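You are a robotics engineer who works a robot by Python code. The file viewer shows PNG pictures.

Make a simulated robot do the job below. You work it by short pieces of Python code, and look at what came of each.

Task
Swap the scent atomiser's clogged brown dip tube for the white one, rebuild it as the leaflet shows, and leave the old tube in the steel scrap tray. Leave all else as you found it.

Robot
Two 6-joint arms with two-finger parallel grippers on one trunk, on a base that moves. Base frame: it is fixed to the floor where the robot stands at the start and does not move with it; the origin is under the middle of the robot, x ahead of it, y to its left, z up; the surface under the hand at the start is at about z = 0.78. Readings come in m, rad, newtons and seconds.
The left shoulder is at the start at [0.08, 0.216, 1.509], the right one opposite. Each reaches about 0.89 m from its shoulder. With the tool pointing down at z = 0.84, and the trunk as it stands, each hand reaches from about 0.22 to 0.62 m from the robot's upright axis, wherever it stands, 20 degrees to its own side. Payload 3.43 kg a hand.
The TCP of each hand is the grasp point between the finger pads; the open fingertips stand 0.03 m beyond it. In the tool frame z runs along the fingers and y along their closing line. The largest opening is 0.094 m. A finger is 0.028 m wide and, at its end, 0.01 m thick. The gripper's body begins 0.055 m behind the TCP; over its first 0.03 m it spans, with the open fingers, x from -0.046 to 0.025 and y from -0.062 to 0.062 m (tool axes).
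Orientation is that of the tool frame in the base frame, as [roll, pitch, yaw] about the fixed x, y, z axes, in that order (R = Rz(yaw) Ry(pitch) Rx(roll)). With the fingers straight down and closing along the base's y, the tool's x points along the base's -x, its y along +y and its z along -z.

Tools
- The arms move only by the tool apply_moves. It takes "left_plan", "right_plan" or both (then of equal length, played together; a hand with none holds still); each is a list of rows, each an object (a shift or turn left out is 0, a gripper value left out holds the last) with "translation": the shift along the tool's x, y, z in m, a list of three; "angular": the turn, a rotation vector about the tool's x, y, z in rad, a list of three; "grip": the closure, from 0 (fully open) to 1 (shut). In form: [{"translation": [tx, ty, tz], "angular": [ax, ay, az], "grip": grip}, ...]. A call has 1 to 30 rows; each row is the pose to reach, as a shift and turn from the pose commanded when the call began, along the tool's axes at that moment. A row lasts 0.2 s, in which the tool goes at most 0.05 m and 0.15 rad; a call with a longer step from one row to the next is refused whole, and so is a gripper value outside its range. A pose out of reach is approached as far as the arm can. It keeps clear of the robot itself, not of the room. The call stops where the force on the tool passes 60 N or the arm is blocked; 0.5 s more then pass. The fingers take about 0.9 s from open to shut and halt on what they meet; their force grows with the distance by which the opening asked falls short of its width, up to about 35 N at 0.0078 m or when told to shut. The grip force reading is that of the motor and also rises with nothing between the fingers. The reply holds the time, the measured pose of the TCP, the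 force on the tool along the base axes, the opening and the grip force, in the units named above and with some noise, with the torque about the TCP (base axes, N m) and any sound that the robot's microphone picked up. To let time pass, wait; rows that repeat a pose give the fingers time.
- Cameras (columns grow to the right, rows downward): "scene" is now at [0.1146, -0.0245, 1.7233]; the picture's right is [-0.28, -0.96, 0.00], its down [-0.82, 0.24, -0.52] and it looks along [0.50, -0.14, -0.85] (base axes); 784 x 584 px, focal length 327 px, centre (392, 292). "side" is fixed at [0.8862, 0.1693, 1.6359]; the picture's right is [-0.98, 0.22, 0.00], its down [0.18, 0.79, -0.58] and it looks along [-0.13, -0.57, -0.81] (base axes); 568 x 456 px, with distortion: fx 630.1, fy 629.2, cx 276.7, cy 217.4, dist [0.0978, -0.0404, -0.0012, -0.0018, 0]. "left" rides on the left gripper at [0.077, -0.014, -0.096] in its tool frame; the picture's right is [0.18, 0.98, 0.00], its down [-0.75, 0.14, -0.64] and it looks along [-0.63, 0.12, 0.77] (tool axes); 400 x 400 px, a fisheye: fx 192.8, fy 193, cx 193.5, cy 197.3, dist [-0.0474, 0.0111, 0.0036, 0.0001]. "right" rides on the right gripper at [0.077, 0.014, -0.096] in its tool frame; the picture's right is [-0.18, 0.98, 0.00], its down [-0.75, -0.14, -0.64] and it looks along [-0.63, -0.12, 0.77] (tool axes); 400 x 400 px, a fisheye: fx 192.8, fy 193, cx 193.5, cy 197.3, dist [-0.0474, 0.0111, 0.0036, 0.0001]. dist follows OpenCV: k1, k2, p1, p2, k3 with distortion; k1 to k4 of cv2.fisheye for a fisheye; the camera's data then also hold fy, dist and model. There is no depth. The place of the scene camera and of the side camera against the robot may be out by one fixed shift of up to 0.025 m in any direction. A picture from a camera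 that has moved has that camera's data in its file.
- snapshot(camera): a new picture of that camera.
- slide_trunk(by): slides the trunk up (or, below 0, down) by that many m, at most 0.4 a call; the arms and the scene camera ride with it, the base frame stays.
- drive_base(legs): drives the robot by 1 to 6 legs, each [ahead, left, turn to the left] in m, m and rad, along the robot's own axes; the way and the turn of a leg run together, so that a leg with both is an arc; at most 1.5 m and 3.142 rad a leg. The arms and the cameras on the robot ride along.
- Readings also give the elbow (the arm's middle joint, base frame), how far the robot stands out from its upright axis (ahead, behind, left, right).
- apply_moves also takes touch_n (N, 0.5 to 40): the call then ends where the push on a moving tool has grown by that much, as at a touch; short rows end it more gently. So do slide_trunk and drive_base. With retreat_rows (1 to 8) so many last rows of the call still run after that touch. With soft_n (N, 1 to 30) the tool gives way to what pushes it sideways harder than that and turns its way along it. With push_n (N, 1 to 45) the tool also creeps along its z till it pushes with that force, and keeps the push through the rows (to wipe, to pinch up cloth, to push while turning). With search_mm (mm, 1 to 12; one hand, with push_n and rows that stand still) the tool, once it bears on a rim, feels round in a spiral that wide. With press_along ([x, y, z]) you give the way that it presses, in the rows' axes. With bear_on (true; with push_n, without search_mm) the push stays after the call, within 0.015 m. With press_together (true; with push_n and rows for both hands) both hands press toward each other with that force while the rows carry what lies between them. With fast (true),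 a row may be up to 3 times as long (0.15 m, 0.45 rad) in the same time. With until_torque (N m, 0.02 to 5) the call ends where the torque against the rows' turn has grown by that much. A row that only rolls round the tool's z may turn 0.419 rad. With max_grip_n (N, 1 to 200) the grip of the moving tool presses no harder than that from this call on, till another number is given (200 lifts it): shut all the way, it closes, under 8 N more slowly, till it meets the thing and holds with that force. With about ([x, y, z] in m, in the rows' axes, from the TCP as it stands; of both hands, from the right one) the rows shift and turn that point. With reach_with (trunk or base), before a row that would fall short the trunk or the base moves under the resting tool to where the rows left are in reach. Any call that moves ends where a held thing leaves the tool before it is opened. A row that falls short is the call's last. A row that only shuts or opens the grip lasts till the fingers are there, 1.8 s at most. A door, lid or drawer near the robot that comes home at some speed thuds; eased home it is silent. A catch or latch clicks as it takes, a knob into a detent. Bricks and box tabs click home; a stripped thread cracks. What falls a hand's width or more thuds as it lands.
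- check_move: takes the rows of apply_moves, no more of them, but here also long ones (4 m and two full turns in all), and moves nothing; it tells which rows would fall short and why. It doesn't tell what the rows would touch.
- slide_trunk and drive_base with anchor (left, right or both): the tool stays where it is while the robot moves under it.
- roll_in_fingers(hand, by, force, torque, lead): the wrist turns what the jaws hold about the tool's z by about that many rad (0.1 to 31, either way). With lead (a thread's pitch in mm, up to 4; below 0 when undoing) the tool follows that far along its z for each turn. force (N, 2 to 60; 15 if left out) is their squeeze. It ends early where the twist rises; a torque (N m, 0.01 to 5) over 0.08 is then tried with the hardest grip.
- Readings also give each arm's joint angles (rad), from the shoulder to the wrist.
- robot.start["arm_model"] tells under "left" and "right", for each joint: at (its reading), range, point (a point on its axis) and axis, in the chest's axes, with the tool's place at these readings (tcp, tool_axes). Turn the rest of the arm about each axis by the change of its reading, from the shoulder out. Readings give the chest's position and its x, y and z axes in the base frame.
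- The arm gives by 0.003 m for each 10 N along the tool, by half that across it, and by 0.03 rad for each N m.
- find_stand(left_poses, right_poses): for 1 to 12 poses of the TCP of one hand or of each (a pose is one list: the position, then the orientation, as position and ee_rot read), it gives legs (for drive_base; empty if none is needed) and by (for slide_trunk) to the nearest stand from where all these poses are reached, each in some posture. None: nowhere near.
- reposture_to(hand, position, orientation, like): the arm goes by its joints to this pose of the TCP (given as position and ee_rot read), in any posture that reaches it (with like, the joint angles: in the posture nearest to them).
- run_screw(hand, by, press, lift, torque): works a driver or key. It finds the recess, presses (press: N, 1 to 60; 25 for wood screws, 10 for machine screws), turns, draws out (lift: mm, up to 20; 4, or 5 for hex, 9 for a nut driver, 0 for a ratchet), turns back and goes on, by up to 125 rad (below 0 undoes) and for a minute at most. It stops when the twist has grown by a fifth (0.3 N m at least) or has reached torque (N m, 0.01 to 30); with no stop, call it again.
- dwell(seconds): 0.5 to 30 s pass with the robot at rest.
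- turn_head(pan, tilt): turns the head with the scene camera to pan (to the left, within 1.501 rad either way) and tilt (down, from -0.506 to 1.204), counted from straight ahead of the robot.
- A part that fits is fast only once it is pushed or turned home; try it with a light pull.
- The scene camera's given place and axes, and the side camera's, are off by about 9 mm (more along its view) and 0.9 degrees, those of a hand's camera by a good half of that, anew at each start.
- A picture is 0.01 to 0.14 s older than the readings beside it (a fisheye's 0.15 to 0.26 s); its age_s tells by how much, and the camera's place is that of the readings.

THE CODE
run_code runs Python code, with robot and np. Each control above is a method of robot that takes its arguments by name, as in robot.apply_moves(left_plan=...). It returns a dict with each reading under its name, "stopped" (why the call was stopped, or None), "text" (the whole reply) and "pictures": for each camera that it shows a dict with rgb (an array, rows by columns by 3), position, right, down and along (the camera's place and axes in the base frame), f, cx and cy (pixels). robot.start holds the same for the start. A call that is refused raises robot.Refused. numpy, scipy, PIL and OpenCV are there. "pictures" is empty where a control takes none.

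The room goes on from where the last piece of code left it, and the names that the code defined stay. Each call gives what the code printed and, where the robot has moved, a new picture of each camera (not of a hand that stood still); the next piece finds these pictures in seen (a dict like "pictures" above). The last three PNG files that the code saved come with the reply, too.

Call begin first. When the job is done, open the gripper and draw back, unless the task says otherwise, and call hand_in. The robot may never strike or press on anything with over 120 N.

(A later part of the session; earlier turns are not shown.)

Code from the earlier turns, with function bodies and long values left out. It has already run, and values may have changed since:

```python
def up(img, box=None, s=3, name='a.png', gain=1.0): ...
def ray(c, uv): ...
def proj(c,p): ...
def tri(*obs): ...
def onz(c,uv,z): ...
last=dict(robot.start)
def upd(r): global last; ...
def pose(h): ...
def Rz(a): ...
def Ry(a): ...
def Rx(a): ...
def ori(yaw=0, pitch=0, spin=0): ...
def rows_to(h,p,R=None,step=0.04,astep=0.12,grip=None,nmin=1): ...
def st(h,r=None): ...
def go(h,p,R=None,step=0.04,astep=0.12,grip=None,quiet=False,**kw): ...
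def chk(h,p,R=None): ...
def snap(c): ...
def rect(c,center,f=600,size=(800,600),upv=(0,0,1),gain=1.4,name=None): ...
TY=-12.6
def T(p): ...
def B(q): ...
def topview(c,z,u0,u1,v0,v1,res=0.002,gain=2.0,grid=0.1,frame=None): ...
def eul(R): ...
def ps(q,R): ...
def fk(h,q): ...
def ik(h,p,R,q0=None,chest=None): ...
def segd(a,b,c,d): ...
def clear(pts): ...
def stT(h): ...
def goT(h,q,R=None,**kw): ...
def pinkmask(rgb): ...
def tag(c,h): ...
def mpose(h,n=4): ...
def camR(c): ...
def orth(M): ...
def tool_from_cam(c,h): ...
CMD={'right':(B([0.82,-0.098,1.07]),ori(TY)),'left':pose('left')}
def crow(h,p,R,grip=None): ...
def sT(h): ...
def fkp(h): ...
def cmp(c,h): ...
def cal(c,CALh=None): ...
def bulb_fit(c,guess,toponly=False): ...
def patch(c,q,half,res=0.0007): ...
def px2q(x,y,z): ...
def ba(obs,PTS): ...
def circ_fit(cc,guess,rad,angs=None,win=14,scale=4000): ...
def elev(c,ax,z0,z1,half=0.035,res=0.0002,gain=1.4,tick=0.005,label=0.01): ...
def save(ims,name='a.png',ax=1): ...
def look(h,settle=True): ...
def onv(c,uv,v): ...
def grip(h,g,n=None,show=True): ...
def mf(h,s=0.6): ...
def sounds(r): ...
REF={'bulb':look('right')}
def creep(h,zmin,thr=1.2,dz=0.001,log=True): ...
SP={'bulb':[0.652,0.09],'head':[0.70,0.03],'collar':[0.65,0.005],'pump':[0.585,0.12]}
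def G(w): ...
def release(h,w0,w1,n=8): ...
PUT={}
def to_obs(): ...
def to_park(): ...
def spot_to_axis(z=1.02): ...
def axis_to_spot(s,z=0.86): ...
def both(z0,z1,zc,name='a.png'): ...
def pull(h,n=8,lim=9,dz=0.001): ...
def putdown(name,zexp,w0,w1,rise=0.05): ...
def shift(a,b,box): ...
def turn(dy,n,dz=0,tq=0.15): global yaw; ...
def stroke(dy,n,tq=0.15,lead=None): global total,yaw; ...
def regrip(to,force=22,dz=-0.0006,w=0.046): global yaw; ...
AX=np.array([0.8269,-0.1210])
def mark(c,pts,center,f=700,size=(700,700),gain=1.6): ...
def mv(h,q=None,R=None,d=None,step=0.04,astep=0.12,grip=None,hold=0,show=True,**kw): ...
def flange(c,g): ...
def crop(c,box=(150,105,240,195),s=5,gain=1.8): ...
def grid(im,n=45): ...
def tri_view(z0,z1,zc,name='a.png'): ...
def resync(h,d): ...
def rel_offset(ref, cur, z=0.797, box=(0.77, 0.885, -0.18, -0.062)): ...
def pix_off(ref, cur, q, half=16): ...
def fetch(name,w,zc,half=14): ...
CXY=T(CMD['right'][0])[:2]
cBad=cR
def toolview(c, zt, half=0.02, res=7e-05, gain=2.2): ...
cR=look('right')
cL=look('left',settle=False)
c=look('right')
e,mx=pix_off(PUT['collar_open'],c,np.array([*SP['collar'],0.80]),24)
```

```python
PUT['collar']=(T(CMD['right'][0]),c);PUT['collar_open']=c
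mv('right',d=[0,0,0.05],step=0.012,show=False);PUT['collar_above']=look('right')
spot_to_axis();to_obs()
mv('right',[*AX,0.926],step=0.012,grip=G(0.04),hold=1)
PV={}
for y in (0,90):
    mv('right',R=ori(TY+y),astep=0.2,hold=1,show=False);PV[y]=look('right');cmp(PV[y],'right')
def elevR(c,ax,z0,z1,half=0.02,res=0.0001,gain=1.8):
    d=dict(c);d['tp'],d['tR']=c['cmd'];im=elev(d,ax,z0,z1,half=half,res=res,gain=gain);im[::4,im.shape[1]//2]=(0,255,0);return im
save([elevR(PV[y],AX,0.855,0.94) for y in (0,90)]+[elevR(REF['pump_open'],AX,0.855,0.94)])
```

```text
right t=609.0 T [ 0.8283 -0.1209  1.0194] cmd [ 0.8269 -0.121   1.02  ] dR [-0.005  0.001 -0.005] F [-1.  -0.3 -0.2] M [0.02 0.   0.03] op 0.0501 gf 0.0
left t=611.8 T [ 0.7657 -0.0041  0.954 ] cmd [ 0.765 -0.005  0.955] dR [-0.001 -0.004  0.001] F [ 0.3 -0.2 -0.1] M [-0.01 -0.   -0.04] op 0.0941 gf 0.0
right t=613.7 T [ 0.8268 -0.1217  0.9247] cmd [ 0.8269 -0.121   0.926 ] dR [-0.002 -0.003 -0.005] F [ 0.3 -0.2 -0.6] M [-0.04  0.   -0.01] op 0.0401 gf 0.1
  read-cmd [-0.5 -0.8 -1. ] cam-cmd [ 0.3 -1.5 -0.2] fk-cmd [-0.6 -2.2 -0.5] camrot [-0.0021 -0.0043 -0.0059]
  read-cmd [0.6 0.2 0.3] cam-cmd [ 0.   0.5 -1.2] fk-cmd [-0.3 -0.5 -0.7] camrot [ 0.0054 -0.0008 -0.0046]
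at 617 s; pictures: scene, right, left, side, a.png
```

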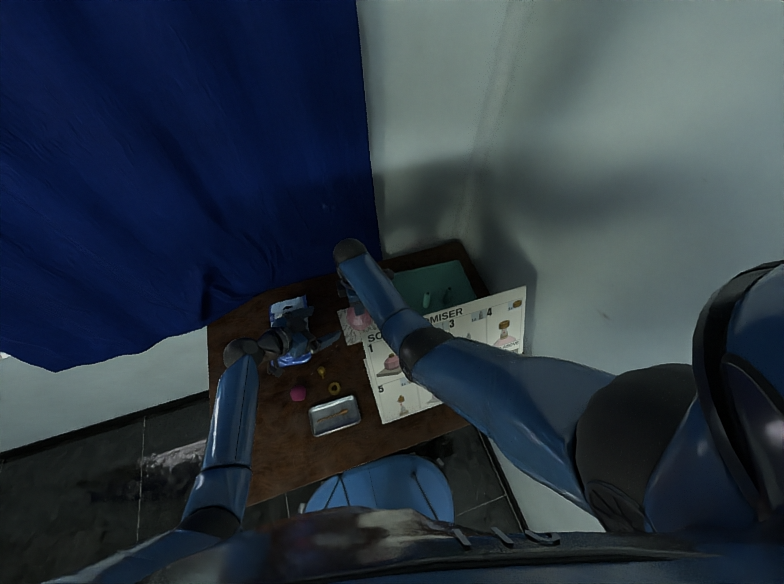

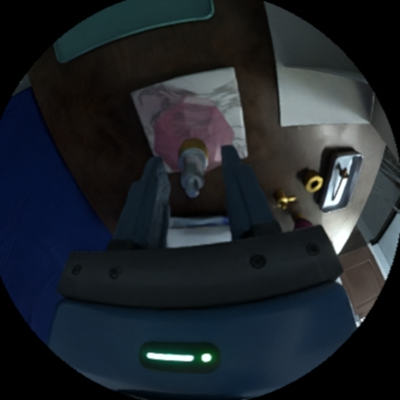

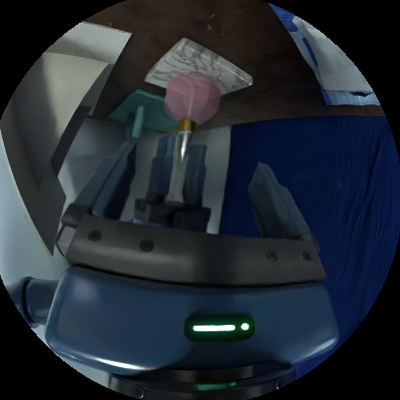

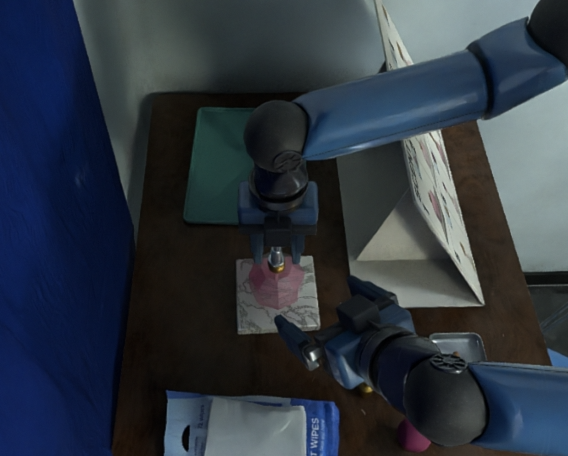

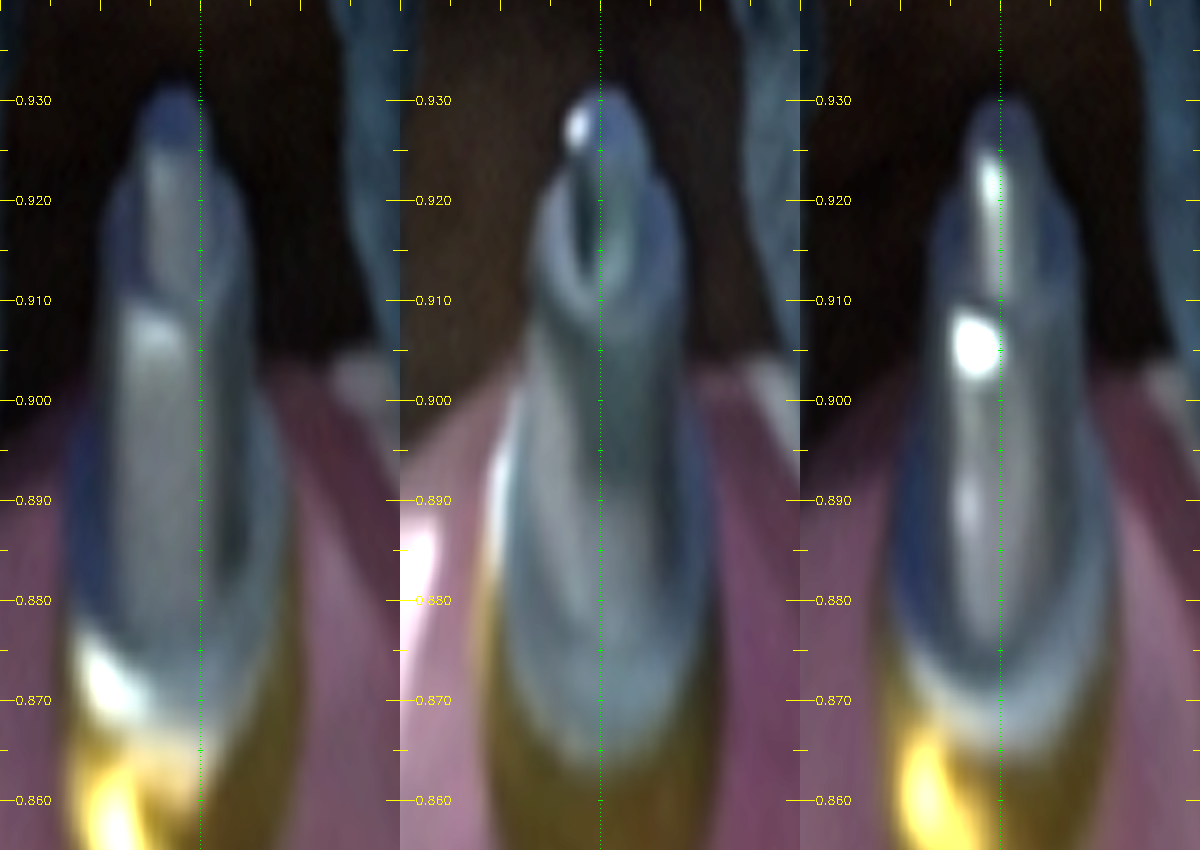

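```python
r=grip('right',1.0,8);print(mf('right'))
release('right',0.015,0.035,n=4)
mv('right',R=ori(TY),astep=0.2,hold=2,show=False)
c=look('right');cmp(c,'right');print(rel_offset(REF['pump_open'],c))
save([elevR(c,AX,0.855,0.94),elevR(REF['pump_open'],AX,0.855,0.94)])
```

```text
right t=620.0 T [ 0.8276 -0.1209  0.9262] cmd [ 0.8269 -0.121   0.926 ] dR [ 0.003 -0.003 -0.004] F [-0.4  1.2  0.9] M [0.02 0.02 0.01] op 0.015 gf 6.2
[-0.5852 -0.4075  0.06  ]
right t=621.8 T [ 0.8277 -0.1208  0.9264] cmd [ 0.8269 -0.121   0.926 ] dR [ 0.003 -0.003 -0.004] F [0.6 0.7 1.1] M [-0.02  0.01  0.02] op 0.0351 gf 0.1
  read-cmd [ 0.5 -0.1  0.8] cam-cmd [-0.   0.3  0.2] fk-cmd [-0.6 -0.7 -0.2] camrot [-0.0033 -0.0044 -0.004 ]
(array([0.0007, 0.0002], dtype=float32), 0.9824210405349731)
at 625 s; pictures: scene, right, side, a.png
```

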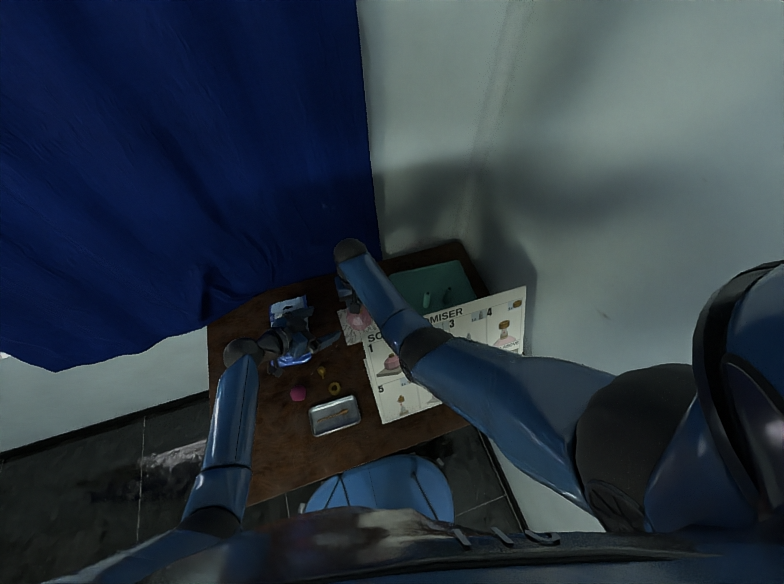

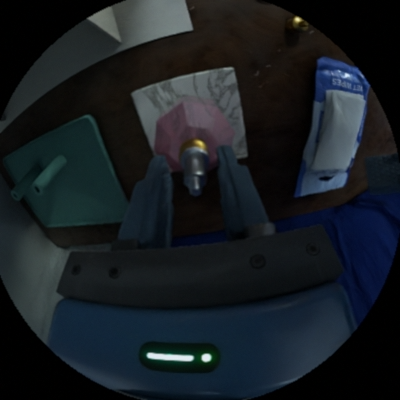

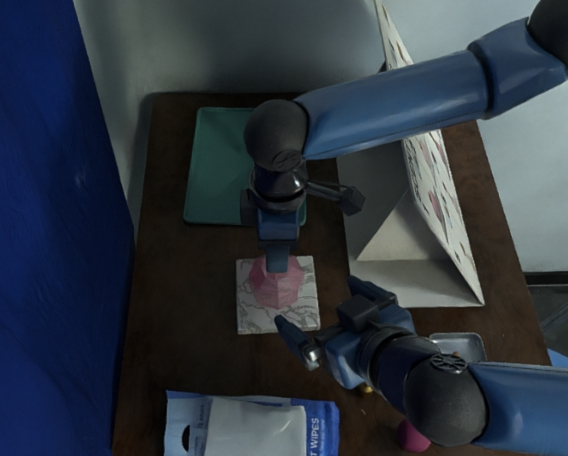

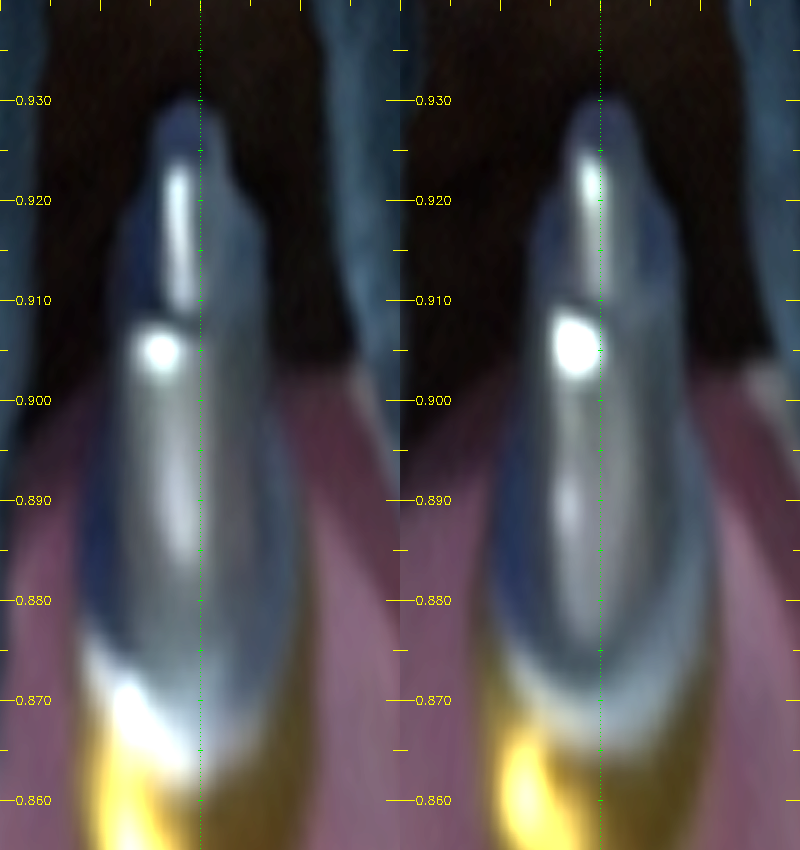

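```python
r=grip('right',1.0,8);print(mf('right'))
release('right',0.015,0.035,n=4)
c=look('right');REF['pump_centred']=c
save([elevR(c,AX,0.855,0.94),elevR(REF['pump_open'],AX,0.855,0.94)],'b.png')
mv('right',[*AX,0.97],step=0.008,show=False)
c=fetch('collar',0.05,0.80,half=20)
e,mx=pix_off(PUT['collar_open'],c,np.array([*SP['collar'],0.80]),24);print(e,mx)
mv('right',d=[e[0]-0.0004,e[1],-0.0005],hold=2,show=False)
c=look('right');print(pix_off(PUT['collar_open'],c,np.array([*SP['collar'],0.80]),24))
r=grip('right',1.0,32)
c2=look('right')
save([toolview(x,0.0145,half=0.025,res=0.00008,gain=1.8) for x in (c,c2)])
```

```text
right t=627.2 T [ 0.8276 -0.1209  0.9263] cmd [ 0.8269 -0.121   0.926 ] dR [-0.002 -0.005 -0.006] F [ 0.8  0.4 -0.6] M [-0.03  0.02 -0.03] op 0.0146 gf 10.8
[ 0.0792 -0.0335  0.03  ]
right t=629.0 T [ 0.8277 -0.1208  0.9264] cmd [ 0.8269 -0.121   0.926 ] dR [-0.002 -0.001 -0.005] F [-0.5 -0.2 -0.1] M [-0.02  0.01  0.01] op 0.0348 gf 0.0
left t=633.9 T [0.7184 0.3016 1.0209] cmd [0.72 0.3  1.02] dR [ 0.001 -0.006  0.001] F [ 0.6 -0.4 -0.3] M [-0.04 -0.02  0.  ] op 0.0941 gf 0.0
right t=639.9 T [ 0.647  -0.0037  0.8652] cmd [ 0.646  -0.003   0.8638] dR [-0.002 -0.001 -0.005] F [ 0.  -0.1  0. ] M [-0.03  0.   -0.03] op 0.0497 gf 0.2
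above: part off by [-0.0003 -0.0005] 0.9461328983306885
right t=642.9 T [ 0.6458 -0.0034  0.8145] cmd [ 0.6457 -0.0035  0.8141] dR [-0.002 -0.001 -0.005] F [-0.1 -0.5  0.3] M [-0.01 -0.    0.02] op 0.0497 gf 0.0
[-0.0007  0.0004] 0.9058787226676941
(array([-0.0001, -0.0007]), 0.97468101978302)
right t=645.8 T [ 0.6449 -0.0022  0.8139] cmd [ 0.6446 -0.003   0.8136] dR [-0.002 -0.001 -0.005] F [-1.4  0.7  1.2] M [0.02 0.01 0.  ] op 0.0307 gf 34.5
at 646 s; pictures: scene, right, left, side, b.png, a.png
```

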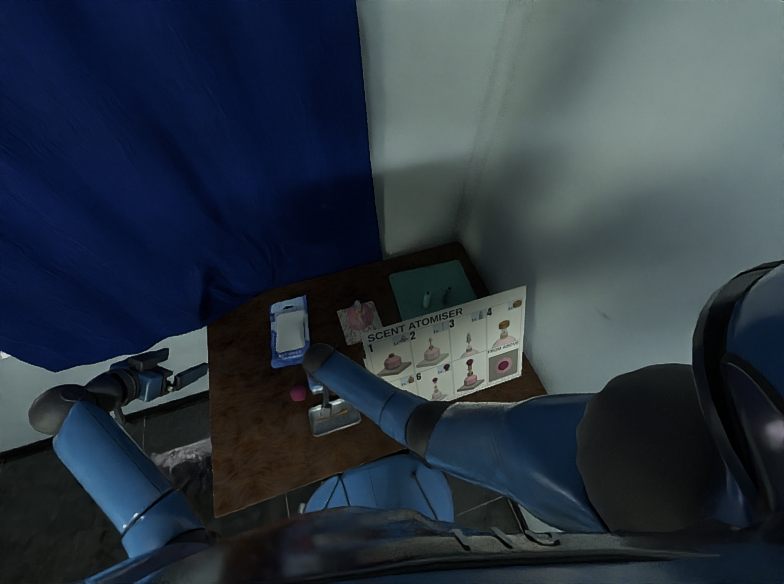

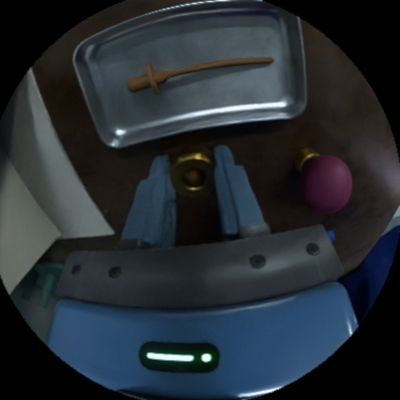

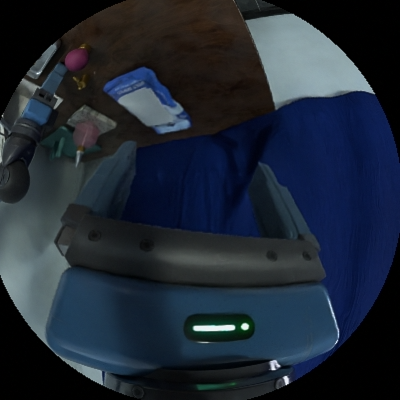

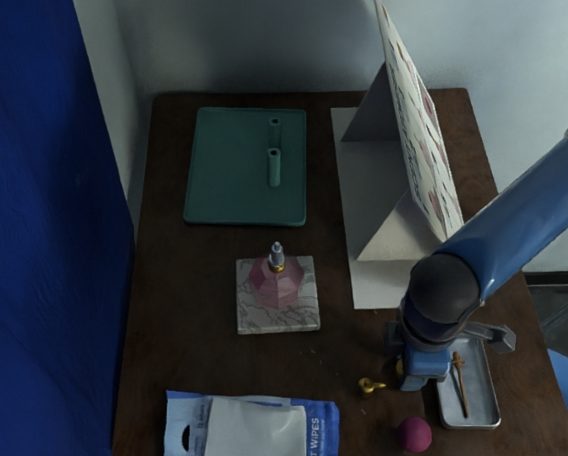

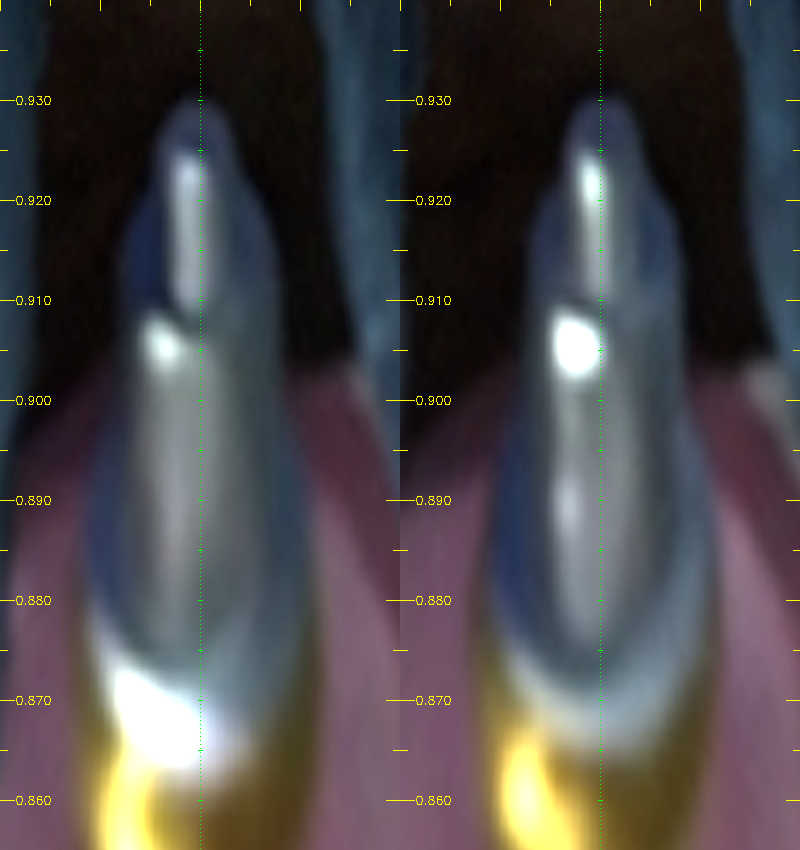

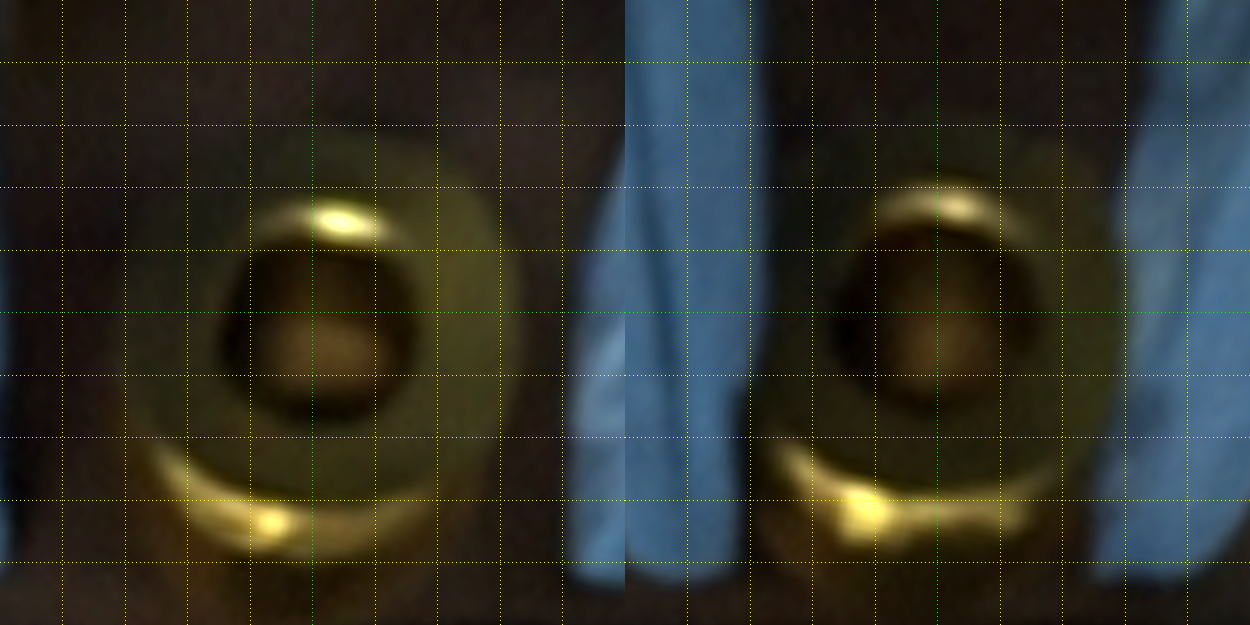

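```python
mv('right',d=[0,0,0.03],step=0.005,show=False)
spot_to_axis();to_obs()
mv('right',[*AX,0.965],step=0.012,hold=1)
mv('right',[*AX,0.937],step=0.003,touch_n=3,hold=1)
cR,cL,cS=tri_view(0.86,0.94,0.915);cmp(cR,'right');print(rel_offset(REF['pump_centred'],cR))
save([elevR(cR,AX,0.855,0.945,half=0.022),toolview(cR,0.0145,half=0.0225,res=0.00005)[:900]],'b.png')
```

```text
right t=652.8 T [ 0.8268 -0.122   1.0205] cmd [ 0.8269 -0.121   1.02  ] dR [-0.002 -0.001 -0.005] F [ 0.1  0.1 -0.2] M [-0.02  0.01  0.01] op 0.0307 gf 34.2
left t=655.6 T [ 0.7652 -0.006   0.9543] cmd [ 0.765 -0.005  0.955] dR [-0.009  0.001  0.   ] F [-0.2 -0.6 -0.2] M [-0.    0.01  0.  ] op 0.0941 gf 0.1
right t=657.0 T [ 0.8266 -0.1205  0.9653] cmd [ 0.8269 -0.121   0.965 ] dR [-0.002 -0.001 -0.005] F [-0.   0.5  0.5] M [-0.01 -0.   -0.02] op 0.0307 gf 34.5
right t=659.4 T [ 0.8269 -0.1207  0.9362] cmd [ 0.8269 -0.121   0.937 ] dR [-0.002 -0.001 -0.005] F [0.2 0.4 0.1] M [ 0.    0.   -0.02] op 0.0307 gf 34.2
  read-cmd [ 0.2  0.2 -0.8] cam-cmd [ 1.  -0.3 -0.3] fk-cmd [ 0.4 -0.4 -0.1] camrot [-0.001  -0.0031 -0.0046]
(array([-0.0001, -0.0004], dtype=float32), 0.9844235181808472)
at 660 s; pictures: scene, right, left, side, a.png, b.png
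```

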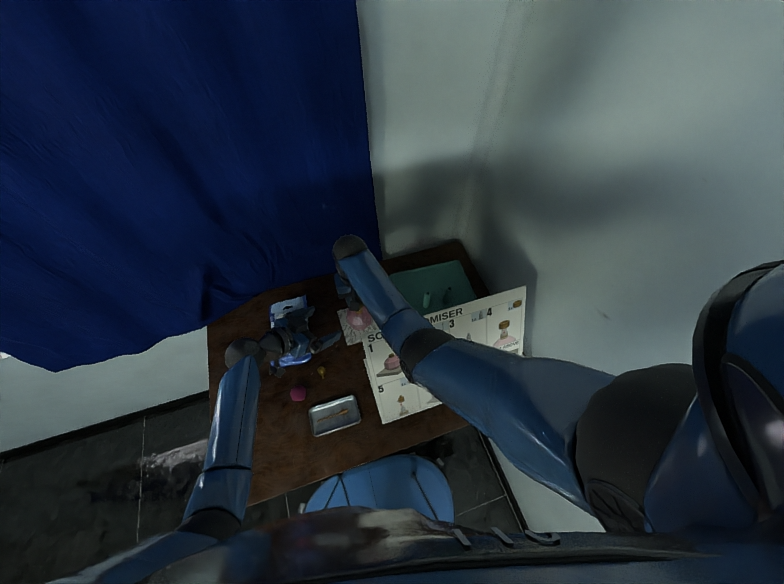

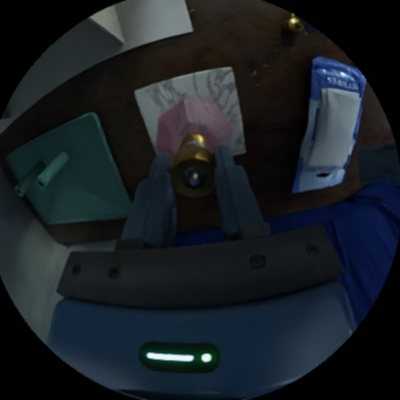

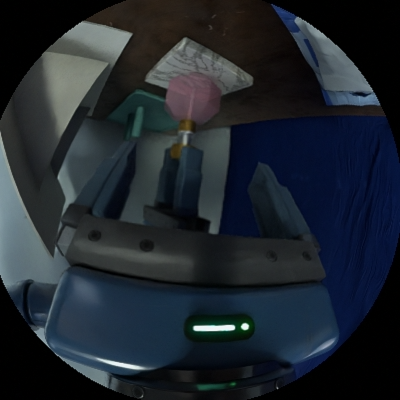

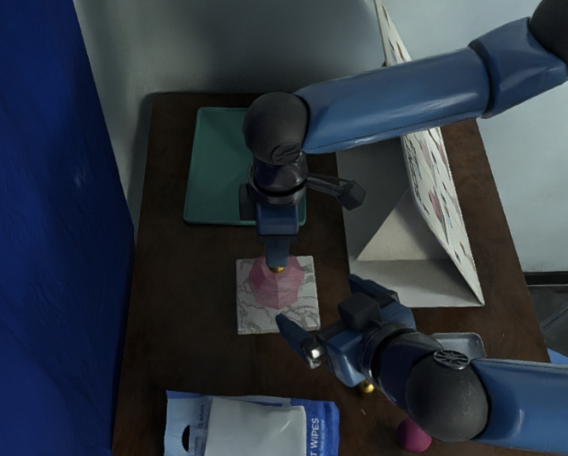

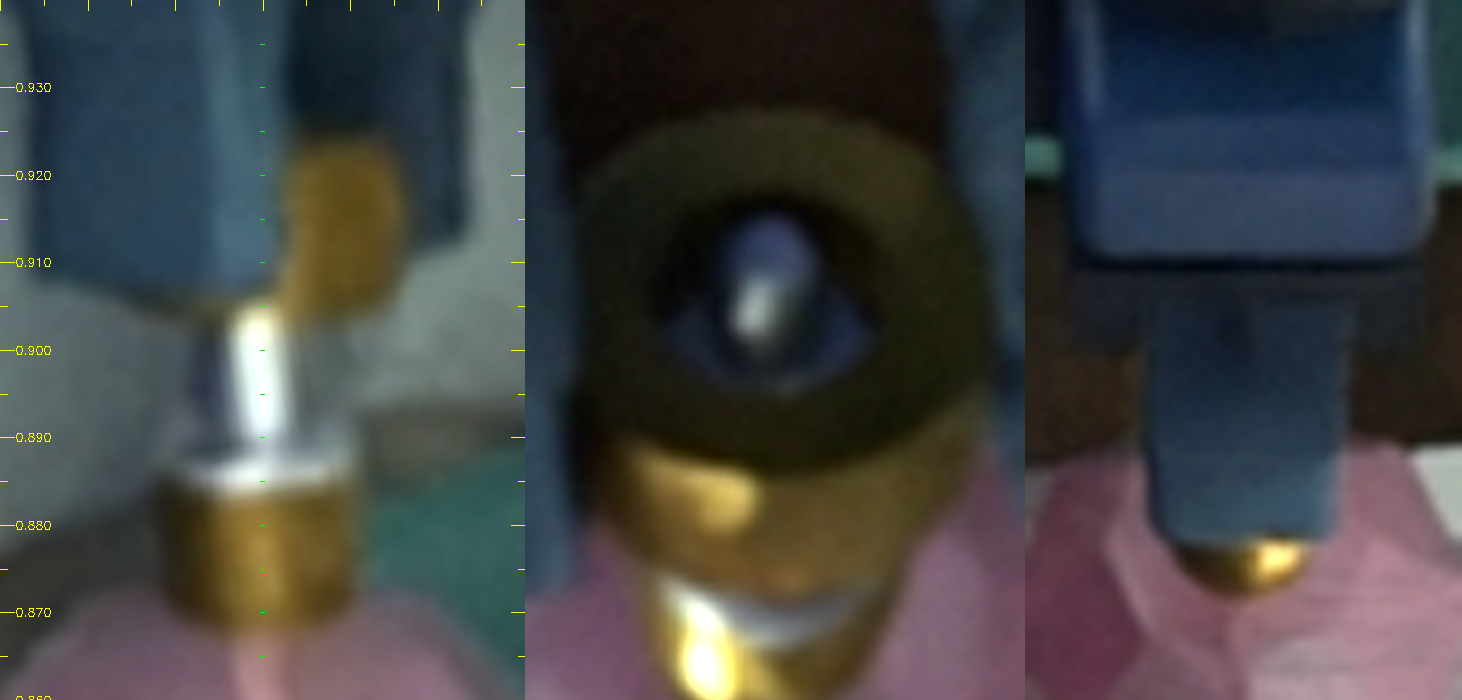

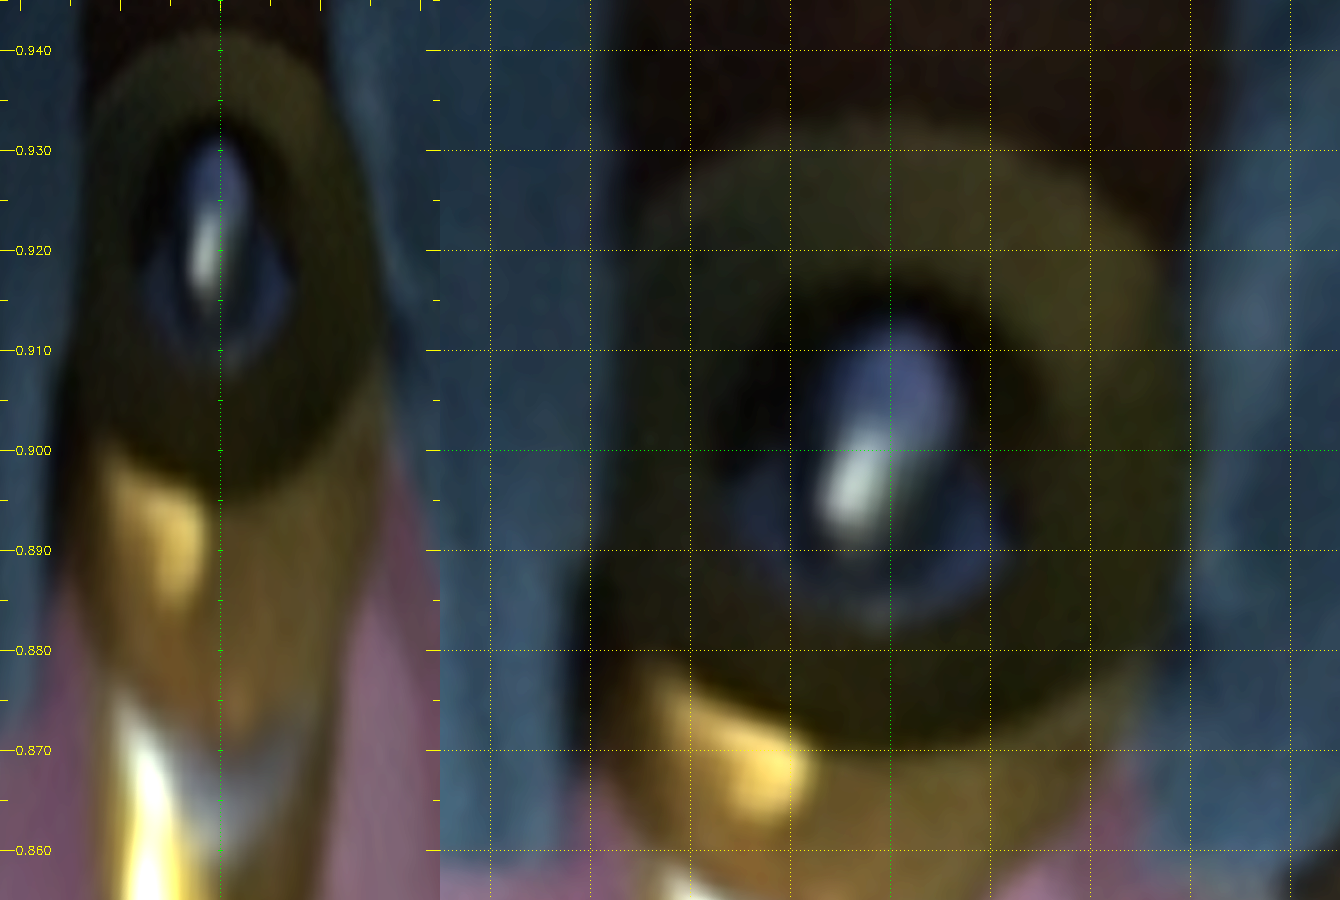

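```python
hit=creep('right',0.930,thr=1.5,dz=0.0007)
if not hit: hit=creep('right',0.908,thr=1.5,dz=0.001)
cR,cL,cS=tri_view(0.86,0.94,0.90)
```

```text
z 0.9363 read 0.9357 [-0.27  0.03 -0.26] 0.0307
  z 0.9356 read 0.9357 [-0.38  0.14 -0.35] 0.0307
  z 0.9349 read 0.9343 [-0.08 -0.18 -0.5 ] 0.0307
  z 0.9342 read 0.9338 [ 0.06  0.17 -0.13] 0.0307
  z 0.9335 read 0.9332 [-0.    0.34 -0.41] 0.0307
  z 0.9328 read 0.9329 [-0.07  0.05 -0.19] 0.0307
  z 0.9321 read 0.9322 [-0.11  0.11 -0.37] 0.0307
  z 0.9314 read 0.9311 [-0.08  0.35 -0.28] 0.0307
  z 0.9307 read 0.9308 [-0.29  0.28 -0.17] 0.0307
  z 0.9300 read 0.9294 [-0.15 -0.02 -0.11] 0.0307
  z 0.9290 read 0.9290 [-0.03 -0.26 -0.27] 0.0307
  z 0.9280 read 0.9287 [-0.03  0.33 -0.12] 0.0307
  z 0.9270 read 0.9265 [-0.02 -0.11 -0.31] 0.0307
  z 0.9260 read 0.9255 [ 0.18 -0.21 -0.59] 0.0307
  z 0.9250 read 0.9251 [ 0.11  0.37 -0.18] 0.0307
  z 0.9240 read 0.9240 [ 0.42  0.2  -0.58] 0.0307
  z 0.9230 read 0.9231 [-0.07 -0.21 -0.13] 0.0307
  z 0.9220 read 0.9223 [-0.17 -0.17 -0.45] 0.0307
  z 0.9210 read 0.9209 [-0.04 -0.12 -0.45] 0.0307
  z 0.9200 read 0.9196 [ 0.06  0.16 -0.7 ] 0.0307
  z 0.9190 read 0.9188 [-0.01  0.12 -0.48] 0.0307
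  z 0.9180 read 0.9173 [-0.16 -0.44 -0.15] 0.0307
  z 0.9170 read 0.9168 [-0.27 -0.18 -0.23] 0.0307
  z 0.9160 read 0.9158 [-0.01  0.13 -0.37] 0.0307
  z 0.9150 read 0.9140 [-0.62  0.96 -0.42] 0.0307
  z 0.9140 read 0.9138 [-1.01  0.87 -1.57] 0.0307
  z 0.9130 read 0.9138 [-2.34  0.43 -2.95] 0.0307
  z 0.9120 read 0.9138 [-1.54  0.12 -0.15] 0.0307
  z 0.9110 read 0.9138 [-0.41  1.61  2.73] 0.0307
at 687 s; pictures: scene, right, side, a.png
```

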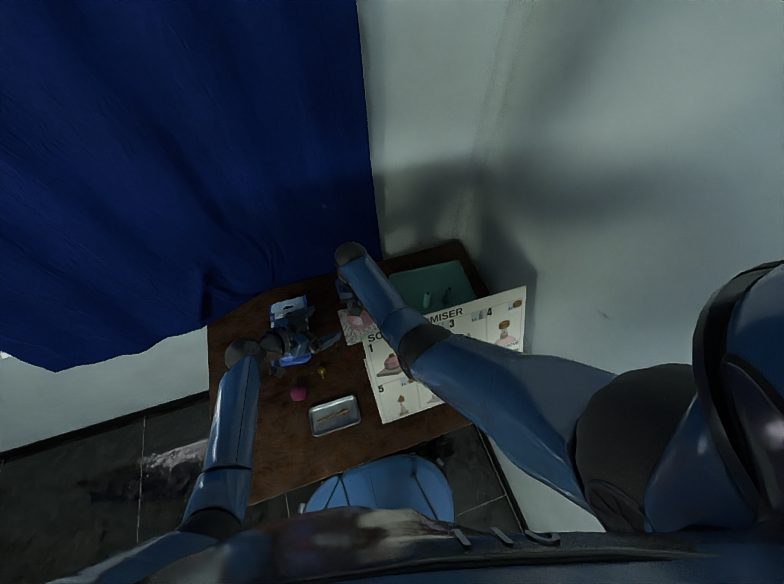

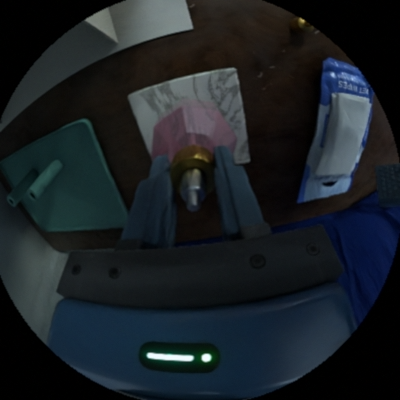

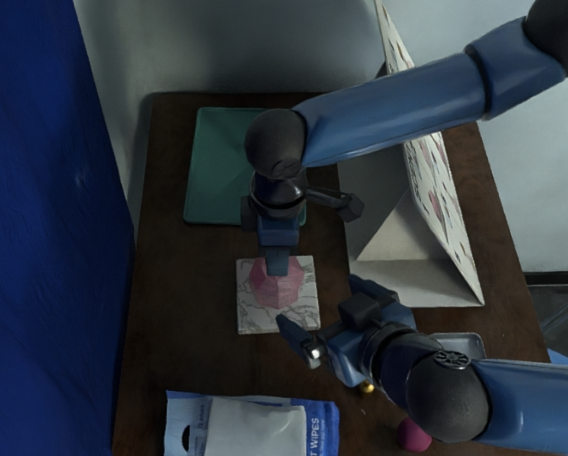

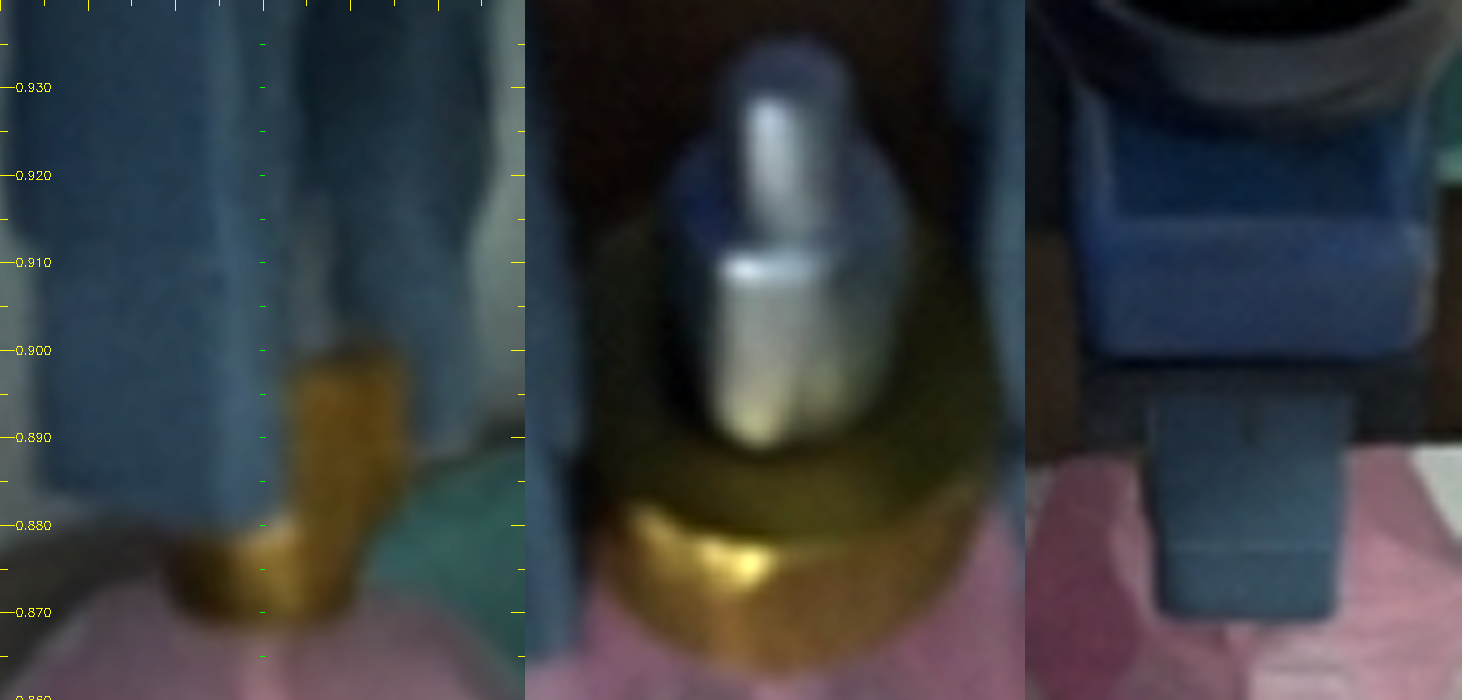

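```python
PITCH=0.003;yaw=0;total=0.0
cL1=look('left')
mv('right',d=[0,0,0.0003],hold=1,show=False)
stroke(-15,3,tq=0.1)
regrip(150,force=22,dz=0.0006)
stroke(-30,6,tq=0.1)
cL=look('left');print('   base shift',shift(cL1,cL,(150,38,250,80)))
save([elev(cL1,AX,0.82,0.95,half=0.05,res=0.0002),elev(cL,AX,0.82,0.95,half=0.05,res=0.0002)])
```

```text
yaw -15 tot -15 z 0.9112 [-0.68  2.32  2.18] [0.0, 0.06, 0.03] [ 0.8262 -0.1202  0.9137] 0.0307
yaw -30 tot -30 z 0.9110 [-0.47  0.14  3.12] [-0.02, 0.02, 0.03] [ 0.8263 -0.1199  0.9136] 0.0307
yaw -45 tot -45 z 0.9109 [-1.06  2.01  4.87] [0.0, 0.03, 0.03] [ 0.8263 -0.1198  0.9135] 0.0307
regrip [1.19 0.69 0.02] [ 0.8276 -0.1213  0.912 ] 0.0319
yaw 120 tot -75 z 0.9107 [ 1.28  2.49 -0.36] [-0.04, 0.0, 0.02] [ 0.8276 -0.1214  0.9117] 0.0319
yaw 90 tot -105 z 0.9104 [ 2.56 -0.81 -0.01] [-0.02, -0.03, 0.04] [ 0.8275 -0.1214  0.9115] 0.0319
yaw 60 tot -135 z 0.9102 [ 2.45 -0.84  1.27] [-0.02, 0.0, 0.03] [ 0.8273 -0.1218  0.9114] 0.0319
yaw 30 tot -165 z 0.9099 [ 2.55 -0.9   0.16] [-0.03, 0.0, -0.04] [ 0.8272 -0.1217  0.9112] 0.0319
yaw 0 tot -195 z 0.9097 [ 2.59 -0.78  1.02] [0.0, -0.04, -0.04] [ 0.8272 -0.1217  0.911 ] 0.0319
yaw -30 tot -225 z 0.9094 [ 3.44  1.61 -0.08] [-0.05, -0.01, 0.03] [ 0.8272 -0.1211  0.911 ] 0.0319
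   base shift [-0.83 -0.15  1.  ]
at 713 s; pictures: scene, right, side, a.png
```

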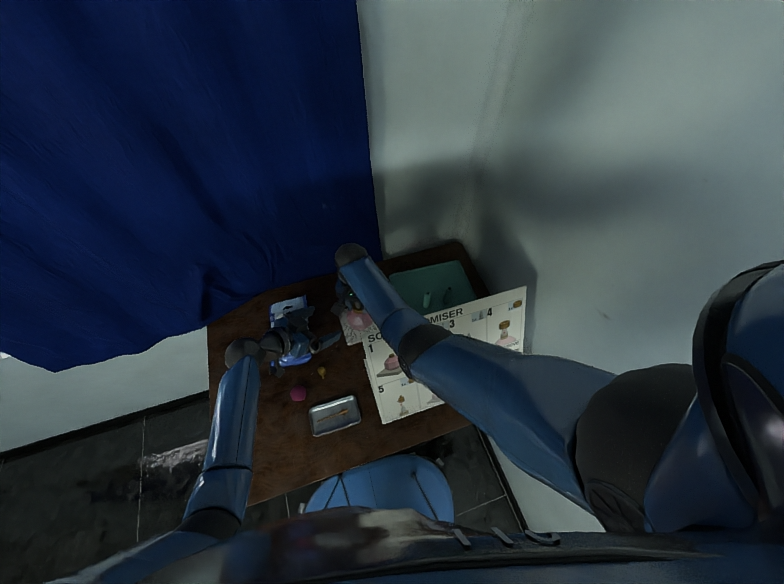

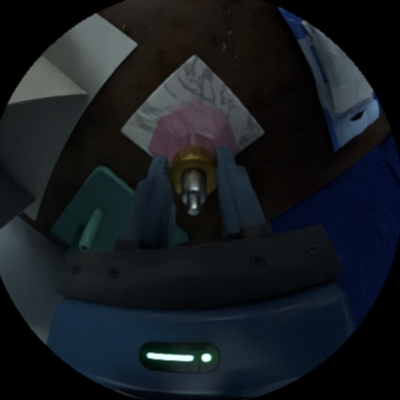

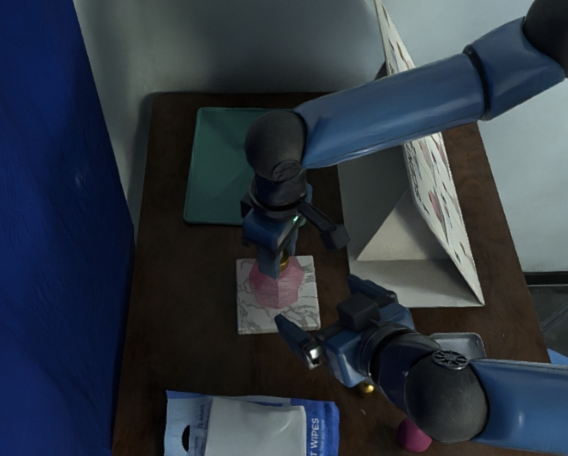

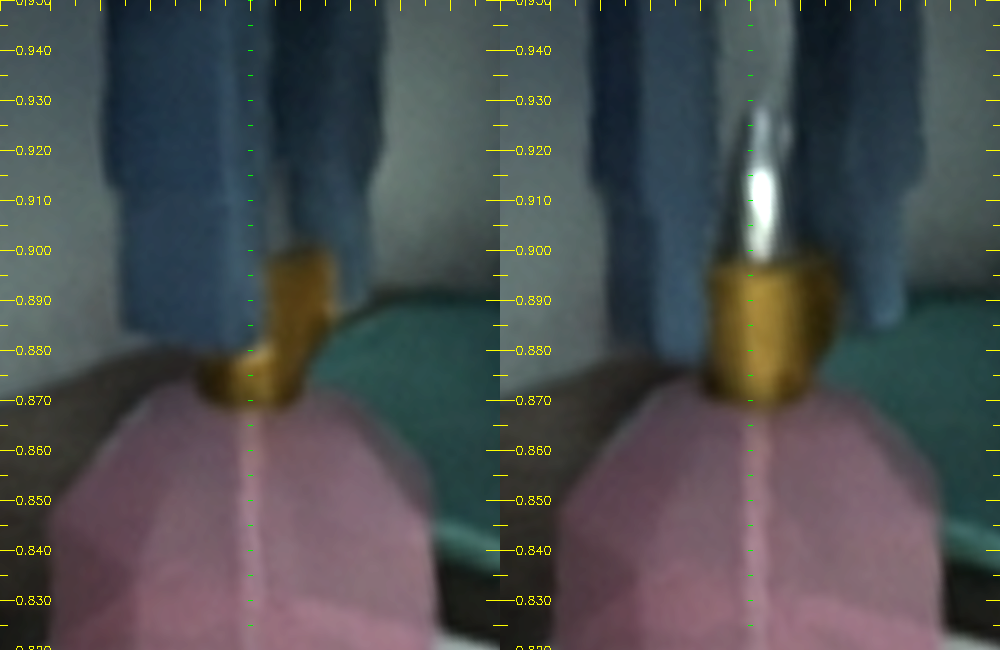

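```python
def stroke2(dy,n,tq=0.1):
    for i in range(n):
        F=T(last['right_mean force']) if last.get('right_mean force') is not None else np.zeros(3)
        adj=np.clip(F[:2]*0.00008,-0.0003,0.0003)*(np.abs(F[:2])>0.9)
        if np.any(adj): mv('right',d=[adj[0],adj[1],0],show=False)
        if not stroke(dy,1,tq=tq): return False
    return True
mv('right',d=[0.0004,0.0001,0],hold=2,show=False)
regrip(150,force=22,dz=0.0004)
ok=stroke2(-30,6)
if ok:
    regrip(150,force=22,dz=0.0004)
    ok=stroke2(-30,6)
cL=look('left');print('   base shift',shift(cL1,cL,(150,38,250,80)))
save([elev(cL1,AX,0.82,0.95,half=0.05,res=0.0002),elev(cL,AX,0.82,0.95,half=0.05,res=0.0002)])
```

```text
regrip [-0.86  1.27  0.51] [ 0.8272 -0.1212  0.9104] 0.0327
yaw 120 tot -255 z 0.9092 [-0.23 -0.1   0.85] [0.01, 0.03, 0.03] [ 0.8272 -0.1211  0.9102] 0.0327
yaw 90 tot -285 z 0.9089 [-0.11  0.04  0.93] [0.04, 0.02, 0.02] [ 0.8273 -0.121   0.91  ] 0.0327
yaw 60 tot -315 z 0.9087 [1.76 0.66 2.97] [0.0, -0.1, 0.03] [ 0.8267 -0.1211  0.9093] 0.0327
yaw 30 tot -345 z 0.9084 [ 1.95 -0.5   3.23] [0.04, 0.02, 0.03] [ 0.8267 -0.1212  0.9091] 0.0327
yaw 0 tot -375 z 0.9082 [-0.37 -0.26  0.94] [-0.01, 0.01, -0.03] [ 0.8269 -0.1212  0.9089] 0.0327
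yaw -30 tot -405 z 0.9079 [ 1.63 -0.65  1.25] [0.02, -0.01, -0.05] [ 0.8263 -0.1202  0.9088] 0.0327
regrip [-0.61  0.03  0.93] [ 0.8268 -0.1213  0.9088] 0.0323
yaw 120 tot -435 z 0.9077 [-0.65  0.31  0.64] [0.0, -0.02, 0.03] [ 0.8268 -0.1211  0.9086] 0.0323
yaw 90 tot -465 z 0.9074 [-0.26  0.28  0.94] [-0.02, 0.01, 0.03] [ 0.827  -0.1211  0.9084] 0.0323
yaw 60 tot -495 z 0.9072 [-0.47  0.15  0.98] [0.01, 0.01, -0.05] [ 0.8282 -0.1214  0.908 ] 0.0323
yaw 30 tot -525 z 0.9069 [-0.42  0.15  1.01] [-0.03, 0.0, -0.02] [ 0.8283 -0.1214  0.9078] 0.0323
yaw 0 tot -555 z 0.9067 [ 1.69 -0.37  0.96] [-0.02, -0.02, -0.01] [ 0.8284 -0.1216  0.9076] 0.0323
yaw -30 tot -585 z 0.9064 [-0.17 -0.37  3.31] [0.02, -0.01, 0.01] [ 0.8277 -0.1218  0.9083] 0.0323
   base shift [-0.24 -0.26  1.  ]
at 756 s; pictures: scene, side, a.png
```

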